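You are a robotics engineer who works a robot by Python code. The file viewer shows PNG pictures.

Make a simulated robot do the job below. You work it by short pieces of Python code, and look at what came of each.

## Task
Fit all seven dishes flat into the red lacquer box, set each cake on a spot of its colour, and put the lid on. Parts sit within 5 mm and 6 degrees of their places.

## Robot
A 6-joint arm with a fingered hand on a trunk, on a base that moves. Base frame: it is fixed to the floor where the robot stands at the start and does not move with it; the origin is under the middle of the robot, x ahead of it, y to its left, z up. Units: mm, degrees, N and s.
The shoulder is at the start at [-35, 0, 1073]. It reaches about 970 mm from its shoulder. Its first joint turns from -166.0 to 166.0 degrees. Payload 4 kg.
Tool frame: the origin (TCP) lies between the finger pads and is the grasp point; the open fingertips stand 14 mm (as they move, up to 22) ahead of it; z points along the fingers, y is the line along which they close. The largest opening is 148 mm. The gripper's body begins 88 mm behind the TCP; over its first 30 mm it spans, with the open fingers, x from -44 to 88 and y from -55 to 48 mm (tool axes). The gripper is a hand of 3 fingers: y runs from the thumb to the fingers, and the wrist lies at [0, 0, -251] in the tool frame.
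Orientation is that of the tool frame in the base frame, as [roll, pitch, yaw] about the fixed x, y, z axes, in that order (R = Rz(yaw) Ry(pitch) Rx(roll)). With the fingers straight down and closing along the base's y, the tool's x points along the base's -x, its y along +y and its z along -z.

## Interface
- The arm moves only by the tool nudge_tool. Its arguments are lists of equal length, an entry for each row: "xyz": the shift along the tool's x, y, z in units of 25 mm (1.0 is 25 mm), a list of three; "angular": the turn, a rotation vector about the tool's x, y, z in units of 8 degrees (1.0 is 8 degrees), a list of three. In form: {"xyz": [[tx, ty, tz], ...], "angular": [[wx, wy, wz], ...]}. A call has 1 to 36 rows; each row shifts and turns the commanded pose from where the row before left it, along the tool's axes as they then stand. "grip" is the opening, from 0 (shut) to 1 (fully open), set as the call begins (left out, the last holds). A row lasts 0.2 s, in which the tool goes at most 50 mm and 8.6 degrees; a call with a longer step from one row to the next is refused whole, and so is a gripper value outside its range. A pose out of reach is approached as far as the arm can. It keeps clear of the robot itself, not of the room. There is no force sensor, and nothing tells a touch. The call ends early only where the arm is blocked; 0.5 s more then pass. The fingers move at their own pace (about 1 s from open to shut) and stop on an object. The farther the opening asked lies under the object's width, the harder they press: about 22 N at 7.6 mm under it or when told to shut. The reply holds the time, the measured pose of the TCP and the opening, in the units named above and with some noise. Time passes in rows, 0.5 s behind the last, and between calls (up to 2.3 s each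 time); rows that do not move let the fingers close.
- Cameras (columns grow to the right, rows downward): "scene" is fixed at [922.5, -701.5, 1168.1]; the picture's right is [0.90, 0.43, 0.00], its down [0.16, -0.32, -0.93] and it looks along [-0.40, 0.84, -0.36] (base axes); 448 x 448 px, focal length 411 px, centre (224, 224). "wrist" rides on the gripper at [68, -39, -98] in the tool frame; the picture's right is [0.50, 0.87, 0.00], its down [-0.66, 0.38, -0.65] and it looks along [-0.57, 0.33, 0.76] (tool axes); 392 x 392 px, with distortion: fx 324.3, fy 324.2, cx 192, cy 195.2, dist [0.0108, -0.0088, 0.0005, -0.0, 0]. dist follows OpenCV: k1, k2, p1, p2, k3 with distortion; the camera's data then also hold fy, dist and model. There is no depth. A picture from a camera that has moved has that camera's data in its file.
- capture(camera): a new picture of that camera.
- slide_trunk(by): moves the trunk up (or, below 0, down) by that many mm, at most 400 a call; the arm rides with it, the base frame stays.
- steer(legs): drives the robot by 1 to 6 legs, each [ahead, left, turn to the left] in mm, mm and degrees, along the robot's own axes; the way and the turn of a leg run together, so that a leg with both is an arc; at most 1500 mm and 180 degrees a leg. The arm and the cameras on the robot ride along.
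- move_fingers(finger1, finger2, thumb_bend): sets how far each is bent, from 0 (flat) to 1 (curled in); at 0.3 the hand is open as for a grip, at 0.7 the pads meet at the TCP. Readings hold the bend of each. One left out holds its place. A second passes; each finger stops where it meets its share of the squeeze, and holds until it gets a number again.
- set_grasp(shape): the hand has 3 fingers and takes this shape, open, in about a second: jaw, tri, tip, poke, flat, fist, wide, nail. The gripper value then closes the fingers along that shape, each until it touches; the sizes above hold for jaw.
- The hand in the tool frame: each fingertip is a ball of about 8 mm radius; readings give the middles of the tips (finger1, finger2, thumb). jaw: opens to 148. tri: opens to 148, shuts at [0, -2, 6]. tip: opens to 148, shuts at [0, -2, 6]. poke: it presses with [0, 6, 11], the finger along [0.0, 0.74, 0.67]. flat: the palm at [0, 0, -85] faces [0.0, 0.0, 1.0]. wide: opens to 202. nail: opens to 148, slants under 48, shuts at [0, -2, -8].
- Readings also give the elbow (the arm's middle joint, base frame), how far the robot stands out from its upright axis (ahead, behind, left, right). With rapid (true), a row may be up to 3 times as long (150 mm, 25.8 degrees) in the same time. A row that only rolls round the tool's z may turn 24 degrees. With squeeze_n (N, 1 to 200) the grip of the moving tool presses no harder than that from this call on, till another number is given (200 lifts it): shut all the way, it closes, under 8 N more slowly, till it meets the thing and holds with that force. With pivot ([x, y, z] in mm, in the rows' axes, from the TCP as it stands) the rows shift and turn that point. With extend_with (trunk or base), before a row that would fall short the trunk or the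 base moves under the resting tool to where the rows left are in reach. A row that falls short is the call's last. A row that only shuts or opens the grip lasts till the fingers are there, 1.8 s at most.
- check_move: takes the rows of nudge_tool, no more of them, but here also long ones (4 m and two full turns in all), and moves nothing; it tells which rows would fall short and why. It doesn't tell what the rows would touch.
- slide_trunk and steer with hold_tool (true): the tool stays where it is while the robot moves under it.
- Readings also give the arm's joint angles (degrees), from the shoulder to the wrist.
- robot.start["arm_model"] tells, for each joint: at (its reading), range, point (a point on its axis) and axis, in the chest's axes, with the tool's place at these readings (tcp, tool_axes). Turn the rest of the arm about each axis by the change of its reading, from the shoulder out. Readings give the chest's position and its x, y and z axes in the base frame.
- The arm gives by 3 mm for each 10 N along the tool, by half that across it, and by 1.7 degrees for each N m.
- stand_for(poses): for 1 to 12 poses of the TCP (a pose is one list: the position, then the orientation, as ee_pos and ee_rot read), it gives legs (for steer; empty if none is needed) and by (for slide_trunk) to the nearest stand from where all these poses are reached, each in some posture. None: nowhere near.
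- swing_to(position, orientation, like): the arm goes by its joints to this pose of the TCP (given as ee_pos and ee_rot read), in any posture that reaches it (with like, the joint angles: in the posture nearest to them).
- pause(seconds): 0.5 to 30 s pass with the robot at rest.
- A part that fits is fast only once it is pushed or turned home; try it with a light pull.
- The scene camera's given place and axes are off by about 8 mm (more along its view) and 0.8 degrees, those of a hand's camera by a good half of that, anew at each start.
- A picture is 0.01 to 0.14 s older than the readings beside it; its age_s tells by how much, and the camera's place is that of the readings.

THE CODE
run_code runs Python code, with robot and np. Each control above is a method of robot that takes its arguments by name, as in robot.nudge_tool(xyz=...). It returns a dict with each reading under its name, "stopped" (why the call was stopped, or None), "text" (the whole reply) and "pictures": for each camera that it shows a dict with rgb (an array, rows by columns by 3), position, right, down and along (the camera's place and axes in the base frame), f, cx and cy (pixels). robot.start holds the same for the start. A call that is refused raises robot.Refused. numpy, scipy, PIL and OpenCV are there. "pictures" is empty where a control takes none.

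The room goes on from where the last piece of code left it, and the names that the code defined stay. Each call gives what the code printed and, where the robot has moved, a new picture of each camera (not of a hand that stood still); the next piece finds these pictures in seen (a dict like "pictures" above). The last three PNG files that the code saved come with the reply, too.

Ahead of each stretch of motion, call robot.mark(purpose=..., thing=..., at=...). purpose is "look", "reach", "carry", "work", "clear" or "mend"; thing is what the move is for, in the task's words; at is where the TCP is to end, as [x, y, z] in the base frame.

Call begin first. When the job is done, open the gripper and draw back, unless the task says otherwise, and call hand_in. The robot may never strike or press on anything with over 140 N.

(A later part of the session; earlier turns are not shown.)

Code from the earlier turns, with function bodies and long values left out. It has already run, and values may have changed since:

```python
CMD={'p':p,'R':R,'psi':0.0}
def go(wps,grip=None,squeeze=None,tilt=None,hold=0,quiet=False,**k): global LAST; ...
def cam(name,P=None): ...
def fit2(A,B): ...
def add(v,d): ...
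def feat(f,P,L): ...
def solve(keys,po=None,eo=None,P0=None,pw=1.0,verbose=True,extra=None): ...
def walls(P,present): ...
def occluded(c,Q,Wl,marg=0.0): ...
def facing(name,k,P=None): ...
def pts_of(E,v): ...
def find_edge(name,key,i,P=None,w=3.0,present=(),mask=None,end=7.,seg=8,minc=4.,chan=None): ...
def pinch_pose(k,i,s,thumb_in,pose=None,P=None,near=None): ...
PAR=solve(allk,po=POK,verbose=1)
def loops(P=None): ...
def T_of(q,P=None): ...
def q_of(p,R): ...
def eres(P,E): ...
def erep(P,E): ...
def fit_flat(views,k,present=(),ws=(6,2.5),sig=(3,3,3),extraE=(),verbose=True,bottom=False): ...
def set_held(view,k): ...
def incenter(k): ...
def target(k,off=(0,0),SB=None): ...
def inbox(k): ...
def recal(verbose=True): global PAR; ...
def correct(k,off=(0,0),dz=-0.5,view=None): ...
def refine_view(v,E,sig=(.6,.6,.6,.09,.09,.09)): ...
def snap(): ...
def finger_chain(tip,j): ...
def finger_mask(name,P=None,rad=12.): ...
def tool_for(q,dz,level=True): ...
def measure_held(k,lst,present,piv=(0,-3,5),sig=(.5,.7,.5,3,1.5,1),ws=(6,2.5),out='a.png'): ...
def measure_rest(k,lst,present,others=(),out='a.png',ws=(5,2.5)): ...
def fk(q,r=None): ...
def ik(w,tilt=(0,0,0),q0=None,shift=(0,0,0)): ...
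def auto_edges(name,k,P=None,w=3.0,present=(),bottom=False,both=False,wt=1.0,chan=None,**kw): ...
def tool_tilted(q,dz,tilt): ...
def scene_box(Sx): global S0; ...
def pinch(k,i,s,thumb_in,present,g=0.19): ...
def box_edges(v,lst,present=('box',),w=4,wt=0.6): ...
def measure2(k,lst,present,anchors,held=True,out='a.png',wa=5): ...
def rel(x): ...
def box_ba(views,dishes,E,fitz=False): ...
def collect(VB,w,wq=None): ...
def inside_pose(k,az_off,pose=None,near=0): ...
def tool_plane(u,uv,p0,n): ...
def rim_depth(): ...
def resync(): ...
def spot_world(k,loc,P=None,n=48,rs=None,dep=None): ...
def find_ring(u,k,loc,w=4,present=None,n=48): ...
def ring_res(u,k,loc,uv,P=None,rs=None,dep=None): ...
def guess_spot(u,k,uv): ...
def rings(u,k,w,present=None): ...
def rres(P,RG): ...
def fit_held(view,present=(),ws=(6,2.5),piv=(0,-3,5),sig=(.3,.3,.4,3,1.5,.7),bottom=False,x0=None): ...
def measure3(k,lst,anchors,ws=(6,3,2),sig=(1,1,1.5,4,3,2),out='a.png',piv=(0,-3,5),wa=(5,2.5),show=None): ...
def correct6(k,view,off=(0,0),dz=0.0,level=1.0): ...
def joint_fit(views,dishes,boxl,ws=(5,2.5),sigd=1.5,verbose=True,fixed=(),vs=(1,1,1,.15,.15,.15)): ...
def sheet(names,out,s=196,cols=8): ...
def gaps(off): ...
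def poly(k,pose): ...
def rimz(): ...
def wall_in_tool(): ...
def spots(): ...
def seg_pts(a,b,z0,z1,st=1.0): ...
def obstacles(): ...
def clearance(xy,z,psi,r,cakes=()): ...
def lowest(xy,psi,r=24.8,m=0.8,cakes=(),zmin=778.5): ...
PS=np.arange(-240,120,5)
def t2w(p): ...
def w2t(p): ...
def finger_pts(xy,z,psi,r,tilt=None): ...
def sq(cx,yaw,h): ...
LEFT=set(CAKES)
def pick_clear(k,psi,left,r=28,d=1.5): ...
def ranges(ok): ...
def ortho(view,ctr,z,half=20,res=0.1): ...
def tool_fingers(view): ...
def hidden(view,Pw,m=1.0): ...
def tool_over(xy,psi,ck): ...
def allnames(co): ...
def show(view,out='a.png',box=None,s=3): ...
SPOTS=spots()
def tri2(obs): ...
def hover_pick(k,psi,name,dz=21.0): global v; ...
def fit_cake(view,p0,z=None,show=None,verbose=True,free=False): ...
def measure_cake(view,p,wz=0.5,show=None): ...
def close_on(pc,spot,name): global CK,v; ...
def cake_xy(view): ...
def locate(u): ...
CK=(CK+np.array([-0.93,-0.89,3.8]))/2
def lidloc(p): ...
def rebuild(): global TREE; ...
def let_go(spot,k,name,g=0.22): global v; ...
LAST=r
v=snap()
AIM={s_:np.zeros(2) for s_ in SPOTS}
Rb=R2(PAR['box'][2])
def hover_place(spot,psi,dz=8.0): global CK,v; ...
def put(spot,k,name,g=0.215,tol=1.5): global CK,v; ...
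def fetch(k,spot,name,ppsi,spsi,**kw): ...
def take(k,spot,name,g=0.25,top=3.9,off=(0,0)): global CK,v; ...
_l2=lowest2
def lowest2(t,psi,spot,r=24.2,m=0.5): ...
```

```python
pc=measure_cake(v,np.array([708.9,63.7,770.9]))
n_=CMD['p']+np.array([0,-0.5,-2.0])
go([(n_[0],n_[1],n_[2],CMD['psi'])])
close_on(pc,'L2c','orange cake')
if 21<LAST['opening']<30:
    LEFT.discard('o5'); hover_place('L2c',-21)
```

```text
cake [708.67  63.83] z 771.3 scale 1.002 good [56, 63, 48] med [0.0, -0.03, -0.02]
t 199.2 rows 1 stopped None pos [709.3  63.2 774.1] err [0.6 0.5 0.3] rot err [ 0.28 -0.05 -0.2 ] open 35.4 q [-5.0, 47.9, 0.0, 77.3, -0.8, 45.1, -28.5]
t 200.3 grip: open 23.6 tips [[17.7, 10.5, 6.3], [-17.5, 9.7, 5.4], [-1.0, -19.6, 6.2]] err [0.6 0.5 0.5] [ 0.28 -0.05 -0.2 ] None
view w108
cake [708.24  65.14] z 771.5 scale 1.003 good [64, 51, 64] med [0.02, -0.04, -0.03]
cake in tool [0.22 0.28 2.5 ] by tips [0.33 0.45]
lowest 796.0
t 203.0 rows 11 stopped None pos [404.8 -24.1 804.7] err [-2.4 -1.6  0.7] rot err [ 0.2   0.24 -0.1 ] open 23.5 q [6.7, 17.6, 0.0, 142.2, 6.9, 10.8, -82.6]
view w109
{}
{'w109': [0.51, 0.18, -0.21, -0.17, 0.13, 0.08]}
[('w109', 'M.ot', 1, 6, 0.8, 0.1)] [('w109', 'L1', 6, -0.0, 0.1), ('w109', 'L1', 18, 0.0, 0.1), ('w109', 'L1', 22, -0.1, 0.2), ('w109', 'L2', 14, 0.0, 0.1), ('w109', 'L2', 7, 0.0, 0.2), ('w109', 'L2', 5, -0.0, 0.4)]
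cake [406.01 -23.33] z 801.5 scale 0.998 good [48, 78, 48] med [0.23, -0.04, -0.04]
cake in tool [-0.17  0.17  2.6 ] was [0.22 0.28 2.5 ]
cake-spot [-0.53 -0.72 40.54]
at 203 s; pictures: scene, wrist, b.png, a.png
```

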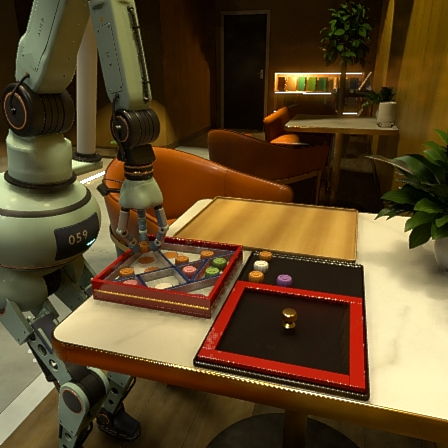

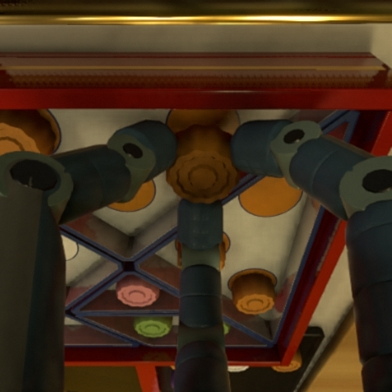

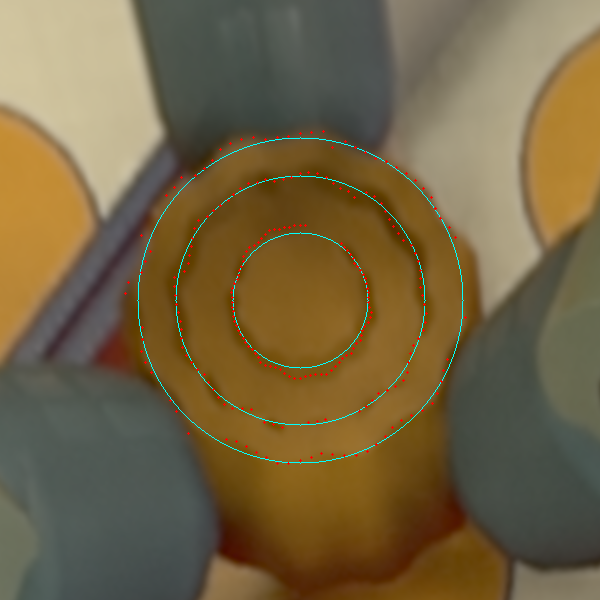

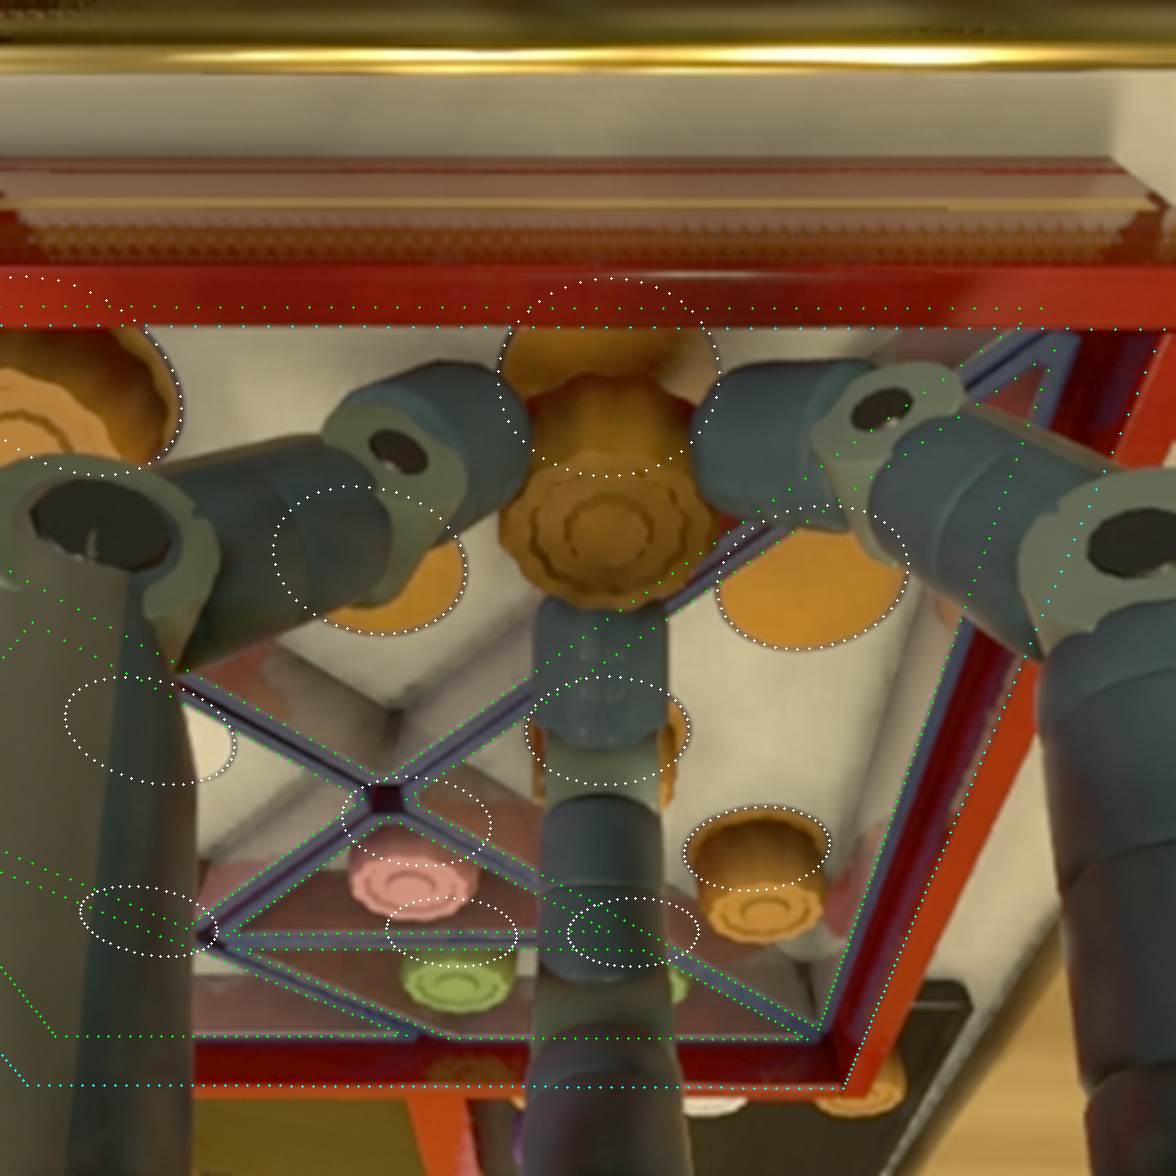

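```python
AIM['L2c']=Rb@np.array([0.5,0.0])
put('L2c','o5','orange cake')
```

```text
step [ 1.   0.8 -7.1] to 797.0
t 203.9 rows 3 stopped None pos [406.9 -21.7 797.4] err [-1.4 -0.   0.5] rot err [ 0.24  0.34 -0.1 ] open 23.6 q [6.2, 19.0, 0.0, 141.8, 7.0, 9.9, -82.2]
view w110
{}
{'w110': [0.63, -0.61, -0.51, -0.1, 0.04, 0.03]}
[] [('w110', 'L1', 5, -0.0, 0.1), ('w110', 'L1', 19, 0.0, 0.1), ('w110', 'L1', 20, -0.1, 0.2), ('w110', 'L2', 16, 0.0, 0.1), ('w110', 'L2', 6, -0.1, 0.2)]
cake-spot [ 1.36  1.28 33.76] tool z 797.3 clear 2.5 tips r [20.9 19.8 19.6]
CHECK before opening
at 204 s; pictures: scene, wrist, a.png
```

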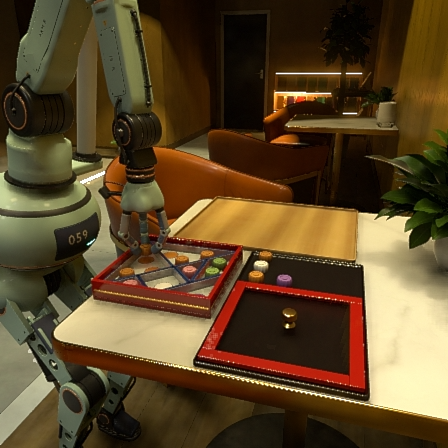

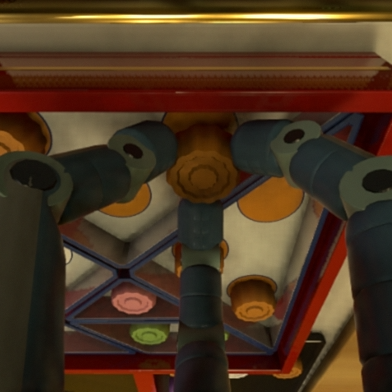

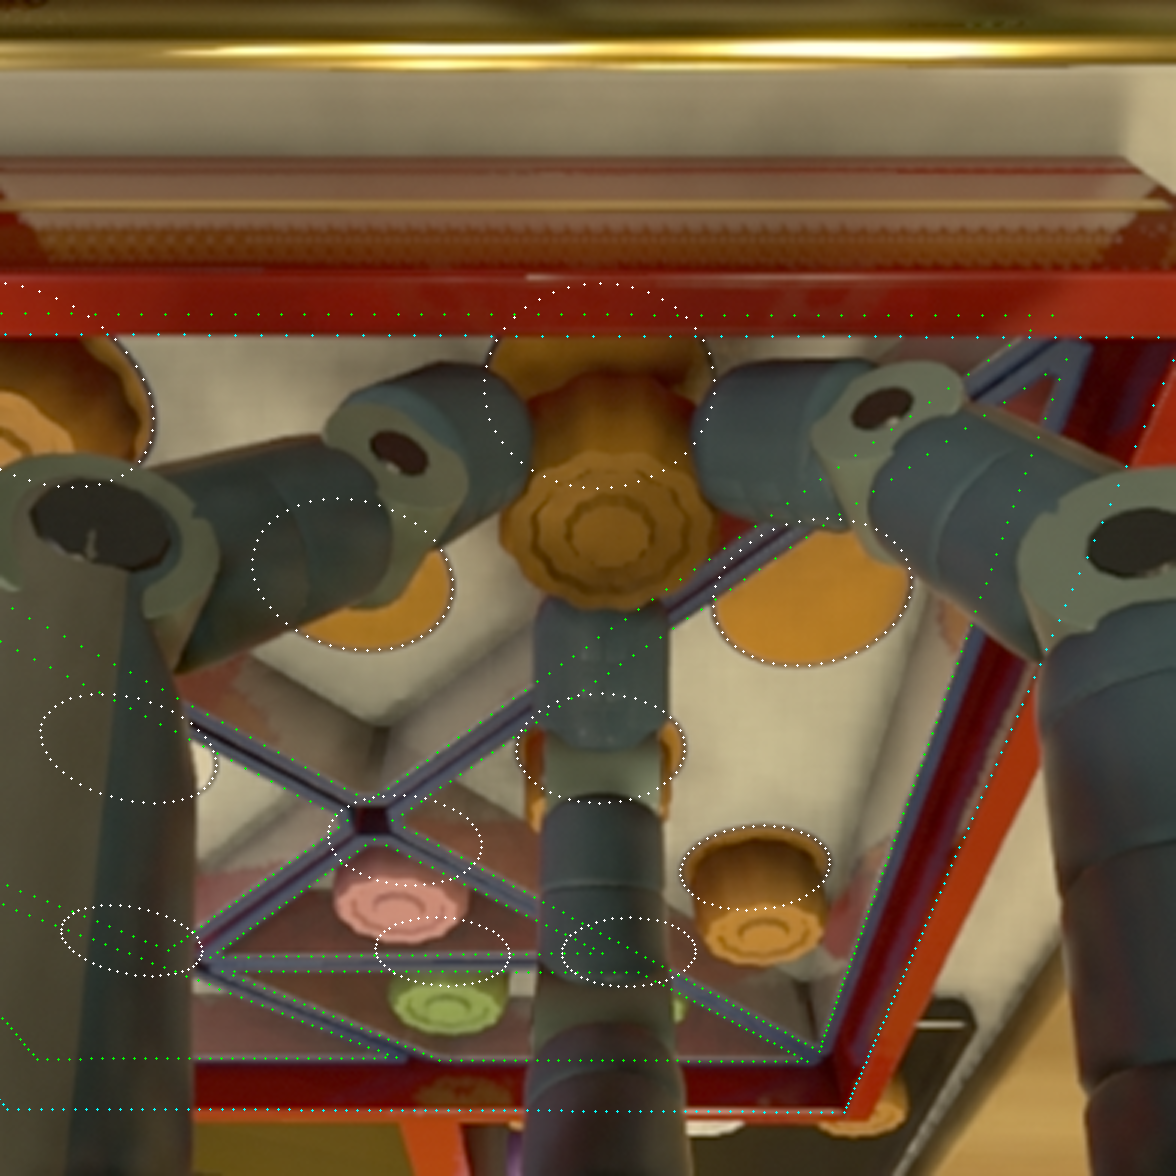

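```python
let_go('L2c','o5','orange cake',g=0.215)
```

```text
t 205.1 grip: open 31.0 tips [[20.6, 11.9, 5.7], [-20.5, 11.1, 5.8], [-1.1, -24.4, 6.2]] err [-1.4  0.1  0.6] [ 0.24  0.34 -0.1 ] None
view w111
{}
{'w111': [0.61, -0.59, -0.41, -0.13, 0.03, 0.02]}
[('w111', 'M.ot', 1, 6, 0.8, 0.1)] [('w111', 'L1', 6, -0.0, 0.1), ('w111', 'L1', 20, 0.0, 0.1), ('w111', 'L1', 20, -0.1, 0.2), ('w111', 'L2', 21, 0.0, 0.2), ('w111', 'L2', 5, -0.1, 0.1), ('w111', 'L2', 6, -0.2, 0.7)]
cake [407.81 -21.15] z 777.0 scale 0.998 good [71, 90, 59] med [0.04, 0.0, -0.03]
RESULT L2c [1.43 1.33]
at 205 s; pictures: scene, wrist, b.png, a.png
```

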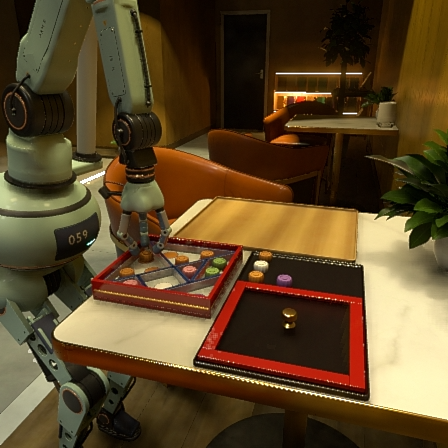

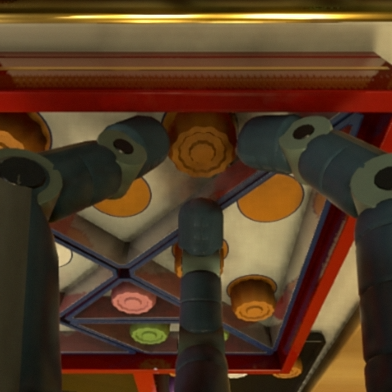

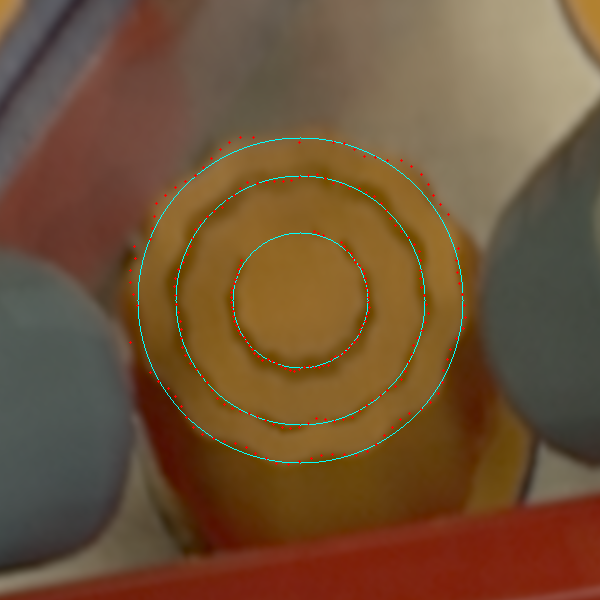

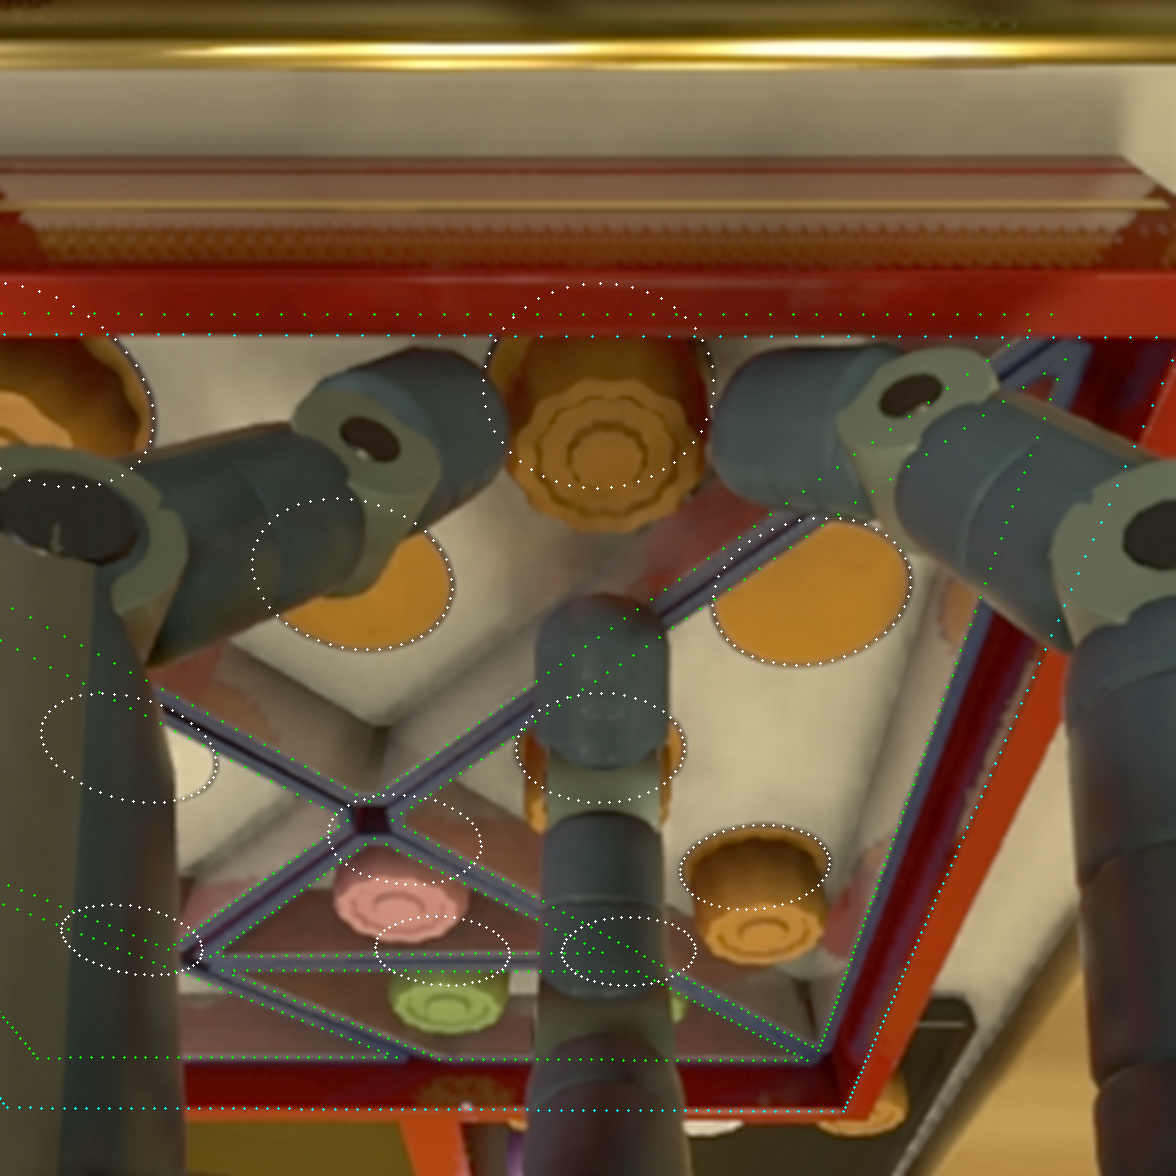

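```python
print([(int(p),lowest2(SPOTS['Ma'][2][:2],p,'Ma')) for p in range(-85,65,6)])
print(ik((588.6,-115,792,53)))
left=set(LEFT); print(left)
for k in ['pu','o3','wh','o1']:
    cl=np.array([pick_clear(k,p,left,r=26,d=2.5) for p in PS]); print(k,[(int(p),round(float(x),1)) for p,x in zip(PS,cl) if x>2.5 and p>-90])
    left.discard(k)
```

```text
[(-85, 802.5), (-79, 801.0), (-73, 798.75), (-67, 795.75), (-61, 797.25), (-55, 799.75), (-49, 801.75), (-43, 803.25), (-37, 804.0), (-31, 804.5), (-25, 804.75), (-19, 804.75), (-13, 804.75), (-7, 804.25), (-1, 803.75), (5, 804.0), (11, 804.0), (17, 803.75), (23, 803.5), (29, 802.75), (35, 801.5), (41, 799.25), (47, 795.25), (53, 789.75), (59, 792.75)]
(array([  14.4,   34.6,    0. ,  104.2,    4.6,   31.9, -161.4]), 0.0)
{'o1', 'wh', 'o3', 'pu'}
pu [(-55, 2.6), (-50, 4.7), (-45, 2.8), (65, 3.3), (70, 4.1)]
o3 [(-80, 2.5), (-75, 3.5), (-60, 3.3), (-55, 4.6), (-50, 6.0), (-45, 7.7), (-40, 9.7), (-35, 10.3), (-30, 7.8), (-25, 5.3), (-20, 2.9), (40, 2.8), (75, 4.0), (80, 6.4), (85, 9.0), (90, 7.2), (95, 4.4)]
wh [(-60, 3.2), (-55, 4.4), (-50, 5.9), (-45, 7.6), (-40, 9.6), (-35, 10.9), (-30, 8.3), (-25, 5.8), (-20, 3.4), (75, 3.8), (80, 6.2), (85, 8.8), (90, 7.7), (95, 4.9)]
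o1 [(-50, 4.5), (-45, 2.6)]
at 205 s; pictures: none, as the robot has not moved
```

```python
for k in LEFT: PAR[k][2]=770.9
_take=take
def take(k,spot,name,g=0.25,top=3.8,off=(0,0)):
    global v,CK
    c=cam(v); pc=measure_cake(v,PAR[k]); d=(pc-c['toolp'])*np.array([0.7,0.7,1])+np.r_[off,top]
    d[2]=0.5*d[2]+0.5*(774.4-CMD['p'][2]); print('step',np.round(d,1))
    n_=CMD['p']+d
    go([(n_[0],n_[1],n_[2]+10,CMD['psi']),(n_[0],n_[1],n_[2],CMD['psi'])],grip=g,rad=4,vmax=14)
    v=snap(); pc=measure_cake(v,measure_cake(v,pc)); c=cam(v); o=pc-c['toolp']; print('offset',np.round(o,1))
    if np.hypot(*o[:2])>2.6 or not(-5.3<o[2]<-1.2): print('CHECK before closing'); return False
    return close_on(pc,spot,name)
def fetch(k,spot,name,ppsi,spsi,**kw):
    hover_pick(k,ppsi,name)
    ok=take(k,spot,name,**kw)
    if ok and 21<LAST['opening']<30:
        LEFT.discard(k); hover_place(spot,spsi)
    else: print('NOT carried')
fetch('pu','Ma','purple cake',-50,-66)
```

```text
t 207.7 rows 11 stopped None pos [717.5  15.1 792.4] err [1.8 0.  0.5] rot err [-0.13  0.15  0.1 ] open 31.5 q [-0.6, 46.8, 0.0, 75.7, -0.2, 47.8, -39.7]
view w112
cake [716.12  15.63] z 770.9 scale 0.996 good [76, 65, 37] med [-0.0, 0.01, 0.11]
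moved [0.4 0.5 0. ] offset [ -0.5  -0.8 -21.5]
cake [716.23  15.59] z 770.7 scale 0.997 good [76, 66, 35] med [0.0, 0.01, 0.09]
step [ -0.3  -0.6 -17.7]
t 208.5 rows 3 stopped None pos [716.4  15.2 773.9] err [ 0.9  0.7 -0.3] rot err [-0.13  0.15  0.1 ] open 37.0 q [-0.6, 48.4, 0.0, 75.9, -0.2, 46.1, -39.7]
view w113
cake [716.71  16.01] z 771.5 scale 1.008 good [62, 39, 68] med [-0.03, -0.12, 0.02]
cake [716.4  16.1] z 772.0 scale 1.005 good [62, 44, 67] med [-0.01, -0.13, -0.01]
offset [ 1.1 -1.3 -4.1]
t 209.5 grip: open 24.2 tips [[17.8, 9.7, 6.1], [-17.9, 10.5, 6.4], [-0.6, -19.7, 6.0]] err [1.1 0.7 0.2] [-0.06  0.08  0.1 ] None
view w114
cake [715.97  17.31] z 771.9 scale 0.999 good [65, 49, 46] med [-0.06, -0.04, 0.06]
cake in tool [-0.45  0.42  4.57] by tips [-0.28  0.54]
lowest 794.75
t 211.5 rows 8 stopped None pos [ 588.3 -115.8  802. ] err [ 0.4 -0.7 -0.8] rot err [ 0.05  0.13 -0.1 ] open 25.4 q [14.5, 33.3, 0.0, 104.2, 4.3, 33.3, -42.1]
view w115
{}
{'w115': [-0.91, 1.14, -0.87, -0.68, -0.0, -0.0]}
[] [('w115', 'M', 22, -0.0, 0.4), ('w115', 'P', 14, 0.0, 0.2)]
cake [ 589.5  -114.11] z 797.1 scale 0.998 good [68, 69, 43] med [0.0, 0.02, -0.01]
cake in tool [-0.84  0.88  4.79] was [-0.45  0.42  4.57]
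cake-spot [ 0.77  1.33 36.25]
at 212 s; pictures: scene, wrist, b.png, a.png
```

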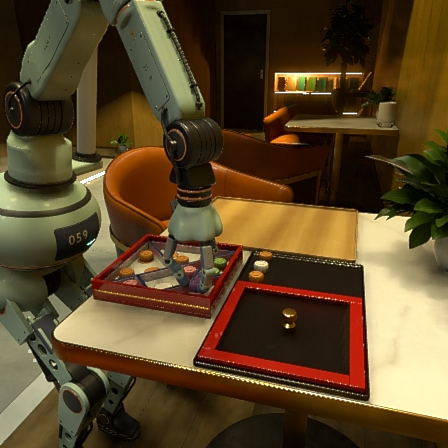

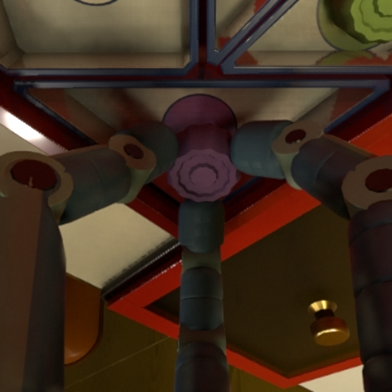

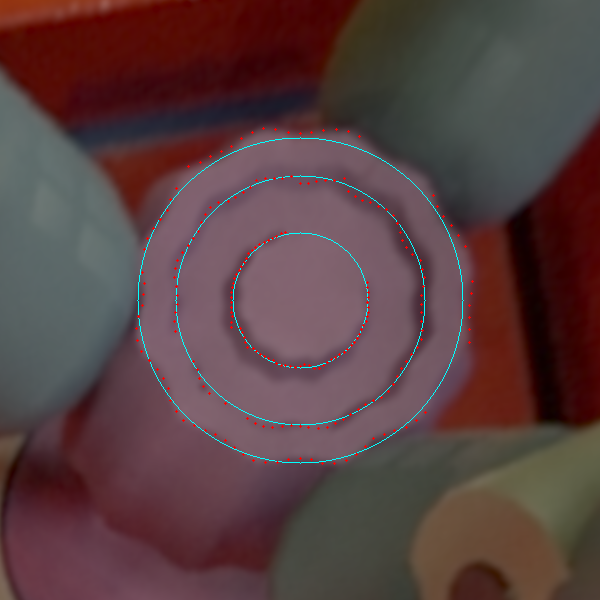

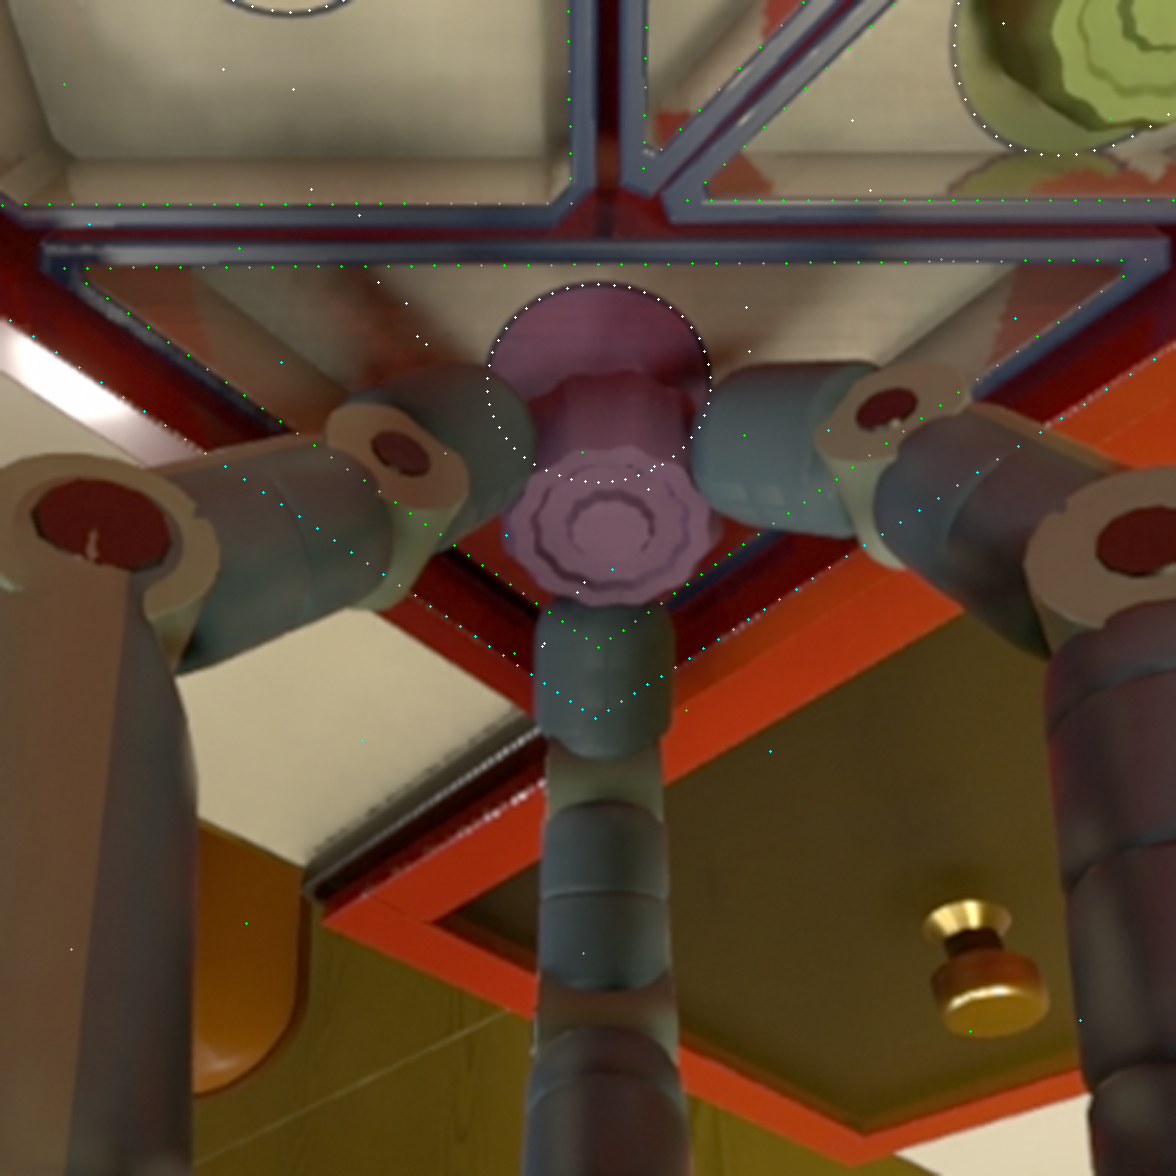

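```python
AIM['Ma']=np.array([0.1,0.4])
put('Ma','pu','purple cake',tol=1.9)
```

```text
step [-0.7 -0.9 -8.2] to 793.75
t 212.6 rows 3 stopped None pos [ 587.  -114.6  795.7] err [-0.2  1.5  1.1] rot err [-0.08  0.18 -0.1 ] open 25.4 q [14.5, 34.1, 0.0, 104.4, 4.4, 32.4, -42.1]
view w116
{}
{'w116': [-0.53, 1.81, -0.43, -0.49, 0.03, 0.02]}
[] [('w116', 'M', 16, 0.0, 0.2), ('w116', 'P', 13, 0.0, 0.2), ('w116', 'Q', 7, 0.3, 0.1)]
cake-spot [-0.64  1.49 28.94] tool z 794.6 clear 2.6 tips r [21.1 20.7 19.7]
t 213.4 grip: open 31.2 tips [[20.5, 11.6, 5.6], [-21.6, 12.0, 6.1], [0.5, -22.7, 6.4]] err [-0.1  1.4  1.2] [-0.08  0.18 -0.1 ] None
view w117
{}
{'w117': [-0.56, 1.87, -0.47, -0.51, 0.0, 0.02]}
[] [('w117', 'M', 18, 0.0, 0.3), ('w117', 'P', 13, -0.0, 0.2), ('w117', 'Q', 7, 0.3, 0.1)]
cake [ 588.07 -114.04] z 777.0 scale 1.0 good [69, 73, 67] med [0.05, -0.04, 0.02]
RESULT Ma [-0.37  1.32]
at 213 s; pictures: scene, wrist, b.png, a.png
```

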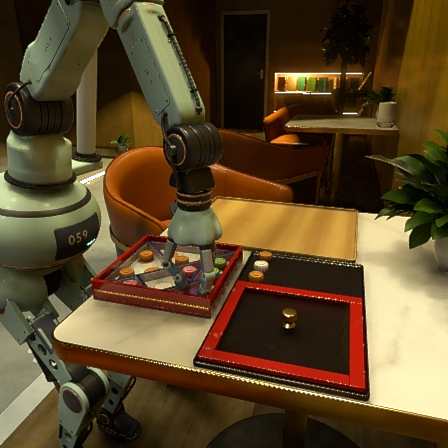

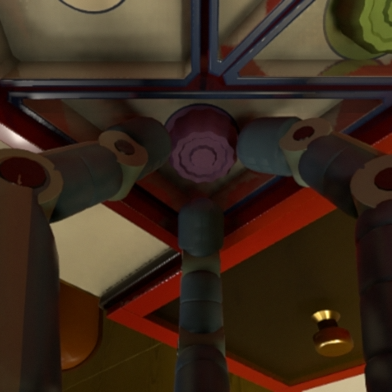

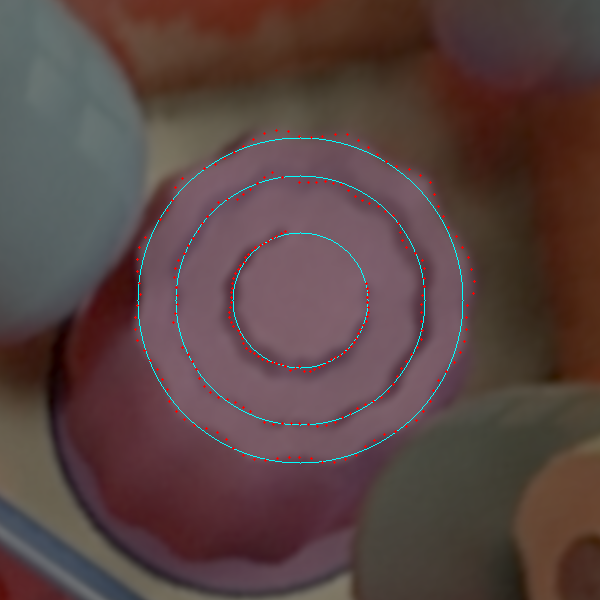

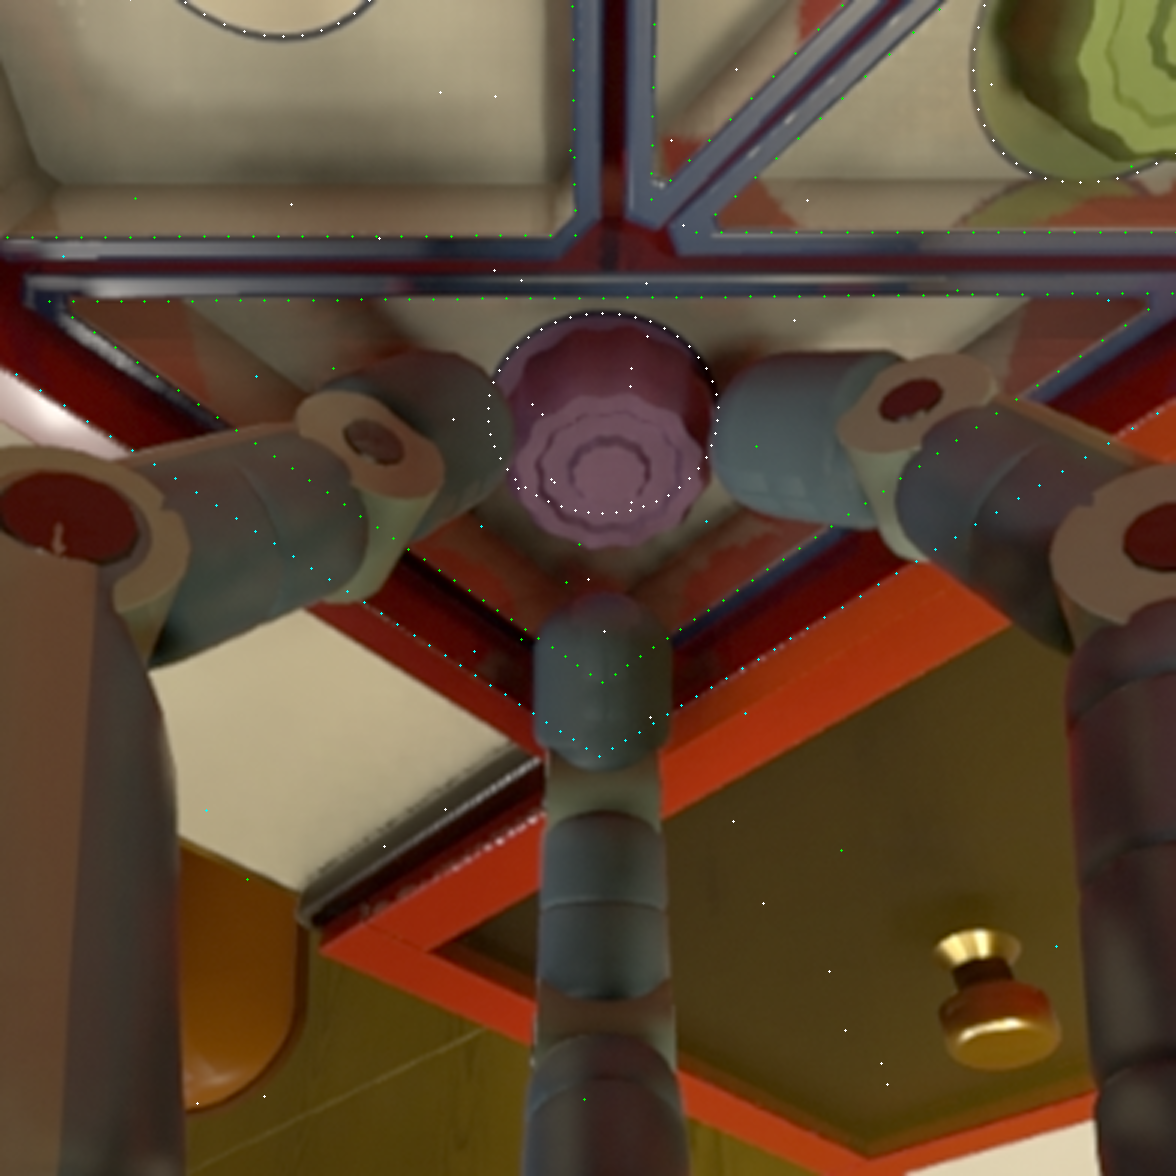

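```python
fetch('o3','L1b','orange cake',-37,9)
```

```text
t 215.6 rows 9 stopped None pos [645.6 105.  792.8] err [2.4 0.8 0.9] rot err [-0.38  0.16 -0.1 ] open 31.9 q [-10.3, 39.1, 0.0, 93.2, -3.2, 38.4, -40.6]
view w118
cake [642.9  105.05] z 770.9 scale 0.999 good [78, 69, 42] med [0.02, -0.05, 0.11]
moved [-0.3  0.8  0. ] offset [ -0.1  -1.8 -21.6]
cake [642.96 105.04] z 770.8 scale 1.0 good [78, 69, 42] med [0.04, -0.04, 0.09]
step [ -0.   -1.3 -17.7]
t 216.6 rows 3 stopped None pos [644.3 103.6 774.4] err [1.1 0.7 0.2] rot err [-0.38  0.16 -0.1 ] open 37.5 q [-10.0, 40.9, 0.0, 93.2, -3.2, 36.5, -40.7]
view w119
cake [643.45 105.27] z 771.0 scale 1.002 good [63, 55, 74] med [-0.03, -0.03, -0.0]
cake [643.38 105.28] z 771.1 scale 1.001 good [63, 55, 73] med [-0.02, -0.04, 0.01]
offset [ 0.5 -0.1 -3.8]
t 217.7 grip: open 25.8 tips [[18.9, 10.7, 4.3], [-18.2, 10.3, 6.3], [0.0, -20.1, 6.0]] err [1.2 0.7 0.3] [-0.28 -0.04 -0.3 ] None
view w120
cake [643.78 105.76] z 771.0 scale 1.0 good [44, 66, 26] med [0.04, -0.07, 0.31]
cake in tool [-0.43  0.98  3.95] by tips [0.47 0.81]
lowest 792.75
t 220.1 rows 10 stopped None pos [443.9  25.8 803.1] err [2.8 2.9 1.1] rot err [ 0.23 -0.17  0.  ] open 25.5 q [-2.3, 19.8, 0.0, 136.2, -0.6, 14.3, -96.6]
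view w121
{}
{'w121': [-0.53, 0.38, -0.34, 0.04, 0.11, 0.01]}
[] [('w121', 'L1', 11, -0.2, 0.1), ('w121', 'L1', 18, -0.3, 0.2), ('w121', 'L1', 36, 0.0, 0.6), ('w121', 'L2', 19, 0.0, 0.1), ('w121', 'L2', 9, 0.6, 0.4)]
cake [443.11  25.94] z 799.2 scale 1.002 good [55, 77, 36] med [0.01, -0.03, 0.07]
cake in tool [-0.44  0.9   3.66] was [-0.43  0.98  3.95]
cake-spot [ 1.87  2.6  38.07]
at 220 s; pictures: scene, wrist, b.png, a.png
```

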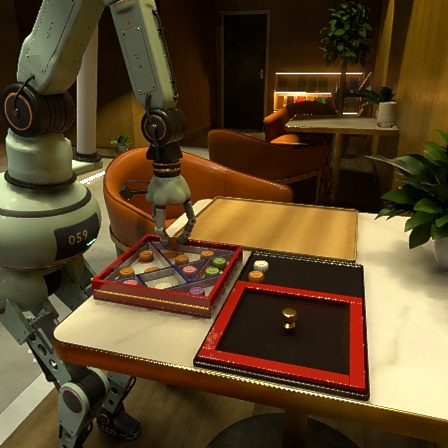

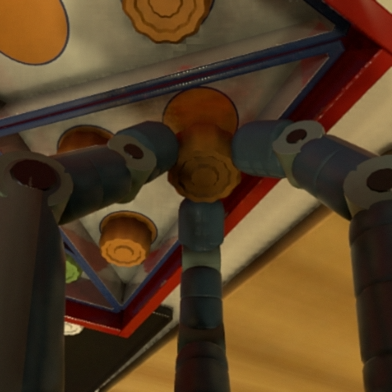

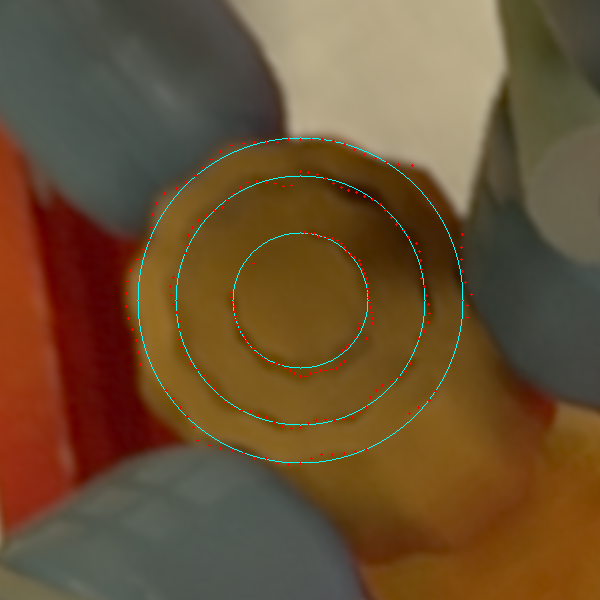

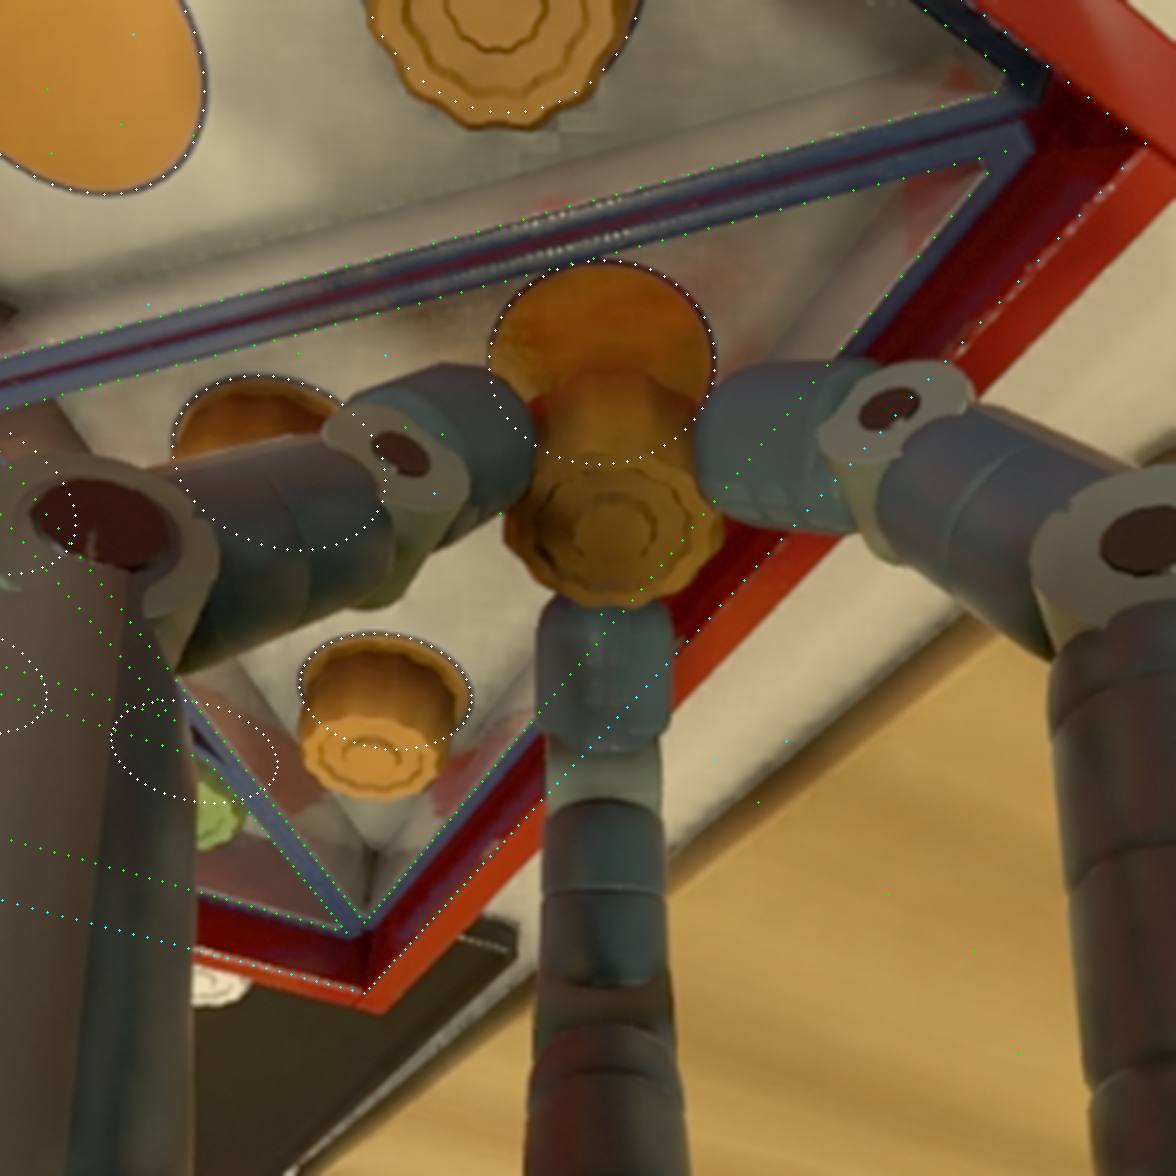

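```python
AIM['L1b']=np.array([0.5,0.9])
put('L1b','o3','orange cake',tol=1.9)
```

```text
step [ -1.4  -1.7 -10.6] to 792.25
t 221.1 rows 4 stopped None pos [440.5  21.3 791.6] err [0.8 0.1 0.2] rot err [ 0.21 -0.07  0.  ] open 25.5 q [-1.7, 21.7, 0.0, 136.6, -0.4, 12.0, -97.3]
view w122
{}
{'w122': [0.49, -0.18, -0.26, -0.12, 0.01, 0.1]}
[('w122', 'box.it', 3, 16, 0.9, 0.0)] [('w122', 'L1', 5, -0.2, 0.0), ('w122', 'L1', 33, 0.0, 0.4), ('w122', 'L2', 21, 0.1, 0.1), ('w122', 'L2', 11, 0.2, 0.4)]
cake-spot [-2.05 -0.65 26.14] tool z 790.9 clear -1.2 tips r [21.7 20.9 20.1]
CHECK before opening
at 221 s; pictures: scene, wrist, a.png
```

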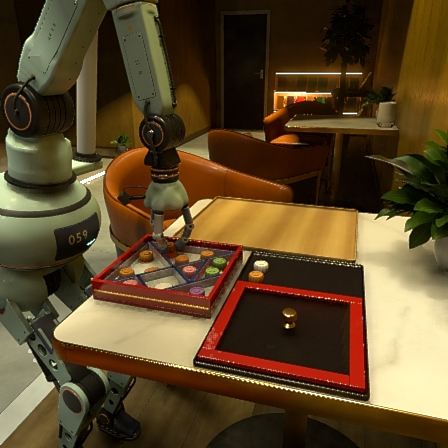

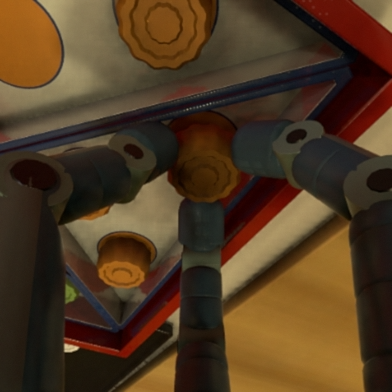

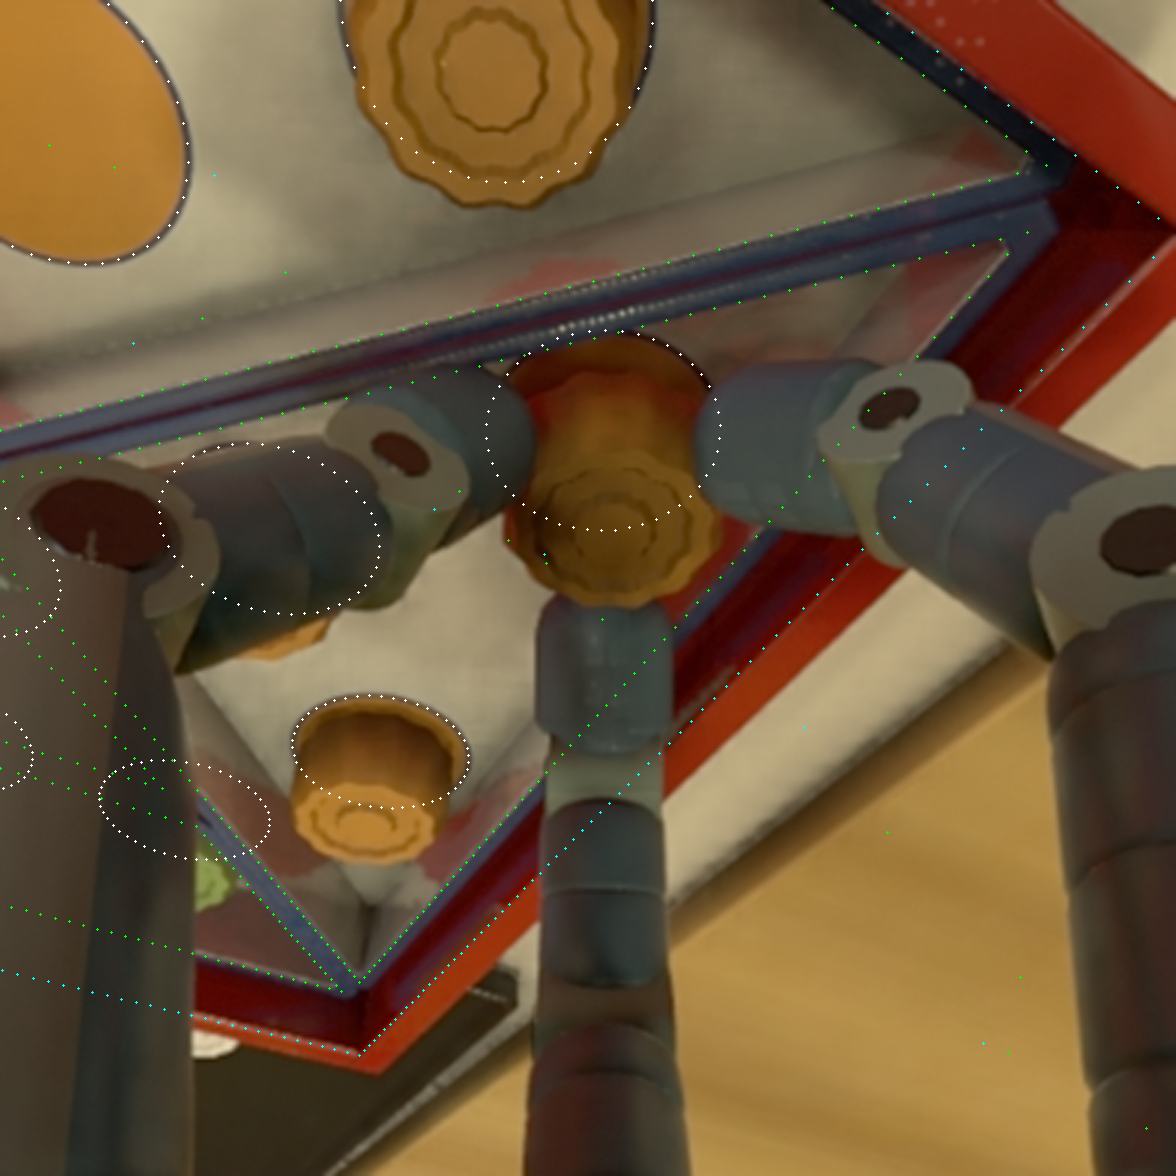

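```python
n_=CMD['p']+np.array([2.0,1.3,2.0])
go([(n_[0],n_[1],n_[2],CMD['psi'])])
v=snap(); locate(v); c=cam(v); sp=SPOTS['L1b'][2]
pc=measure_cake(v,cake_xy(v)); print('cake in tool',np.round(c['toolR'].T@(pc-c['toolp']),2))
e=cake_xy(v)-sp; cl=[round(clearance(c['toolp'][:2],c['toolp'][2],CMD['psi'],r_),1) for r_ in (22,24.2)]
print('cake-spot',np.round(e,2),'tool z',round(c['toolp'][2],1),'clear',cl)
if np.hypot(*e[:2])<2.2 and cl[0]>0: let_go('L1b','o3','orange cake',g=0.212)
```

```text
t 221.7 rows 1 stopped None pos [442.5  22.1 793.8] err [ 0.8 -0.4  0.4] rot err [ 0.21 -0.07  0.  ] open 25.4 q [-2.0, 21.4, 0.0, 136.3, -0.7, 12.6, -96.7]
view w123
{}
{'w123': [-0.24, -0.55, -0.33, -0.05, 0.04, 0.09]}
[('w123', 'box.it', 3, 13, 0.9, 0.1)] [('w123', 'L1', 10, -0.2, 0.2), ('w123', 'L1', 35, -0.0, 0.5), ('w123', 'L2', 19, 0.0, 0.1), ('w123', 'L2', 6, 0.1, 0.2)]
cake [441.05  24.25] z 789.7 scale 1.002 good [65, 79, 55] med [0.05, -0.03, -0.01]
cake in tool [-0.18  0.67  3.63]
cake-spot [ 0.04  1.18 28.53] tool z 793.3 clear [np.float64(2.2), np.float64(1.4)]
t 222.7 grip: open 29.9 tips [[20.2, 12.1, 5.8], [-19.6, 10.2, 5.8], [-0.2, -23.1, 6.2]] err [ 0.8 -0.5  0.4] [ 0.23 -0.17  0.  ] None
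view w124
{}
{'w124': [-0.24, -0.59, -0.34, -0.06, 0.03, 0.08]}
[('w124', 'box.it', 3, 13, 0.8, 0.1)] [('w124', 'L1', 12, -0.2, 0.7), ('w124', 'L1', 34, -0.0, 0.5), ('w124', 'L2', 19, 0.0, 0.1), ('w124', 'L2', 7, 0.2, 0.6)]
cake [442.71  24.24] z 777.0 scale 1.002 good [68, 75, 62] med [0.04, -0.03, -0.01]
RESULT L1b [1.48 0.86]
at 223 s; pictures: scene, wrist, b.png, a.png
```

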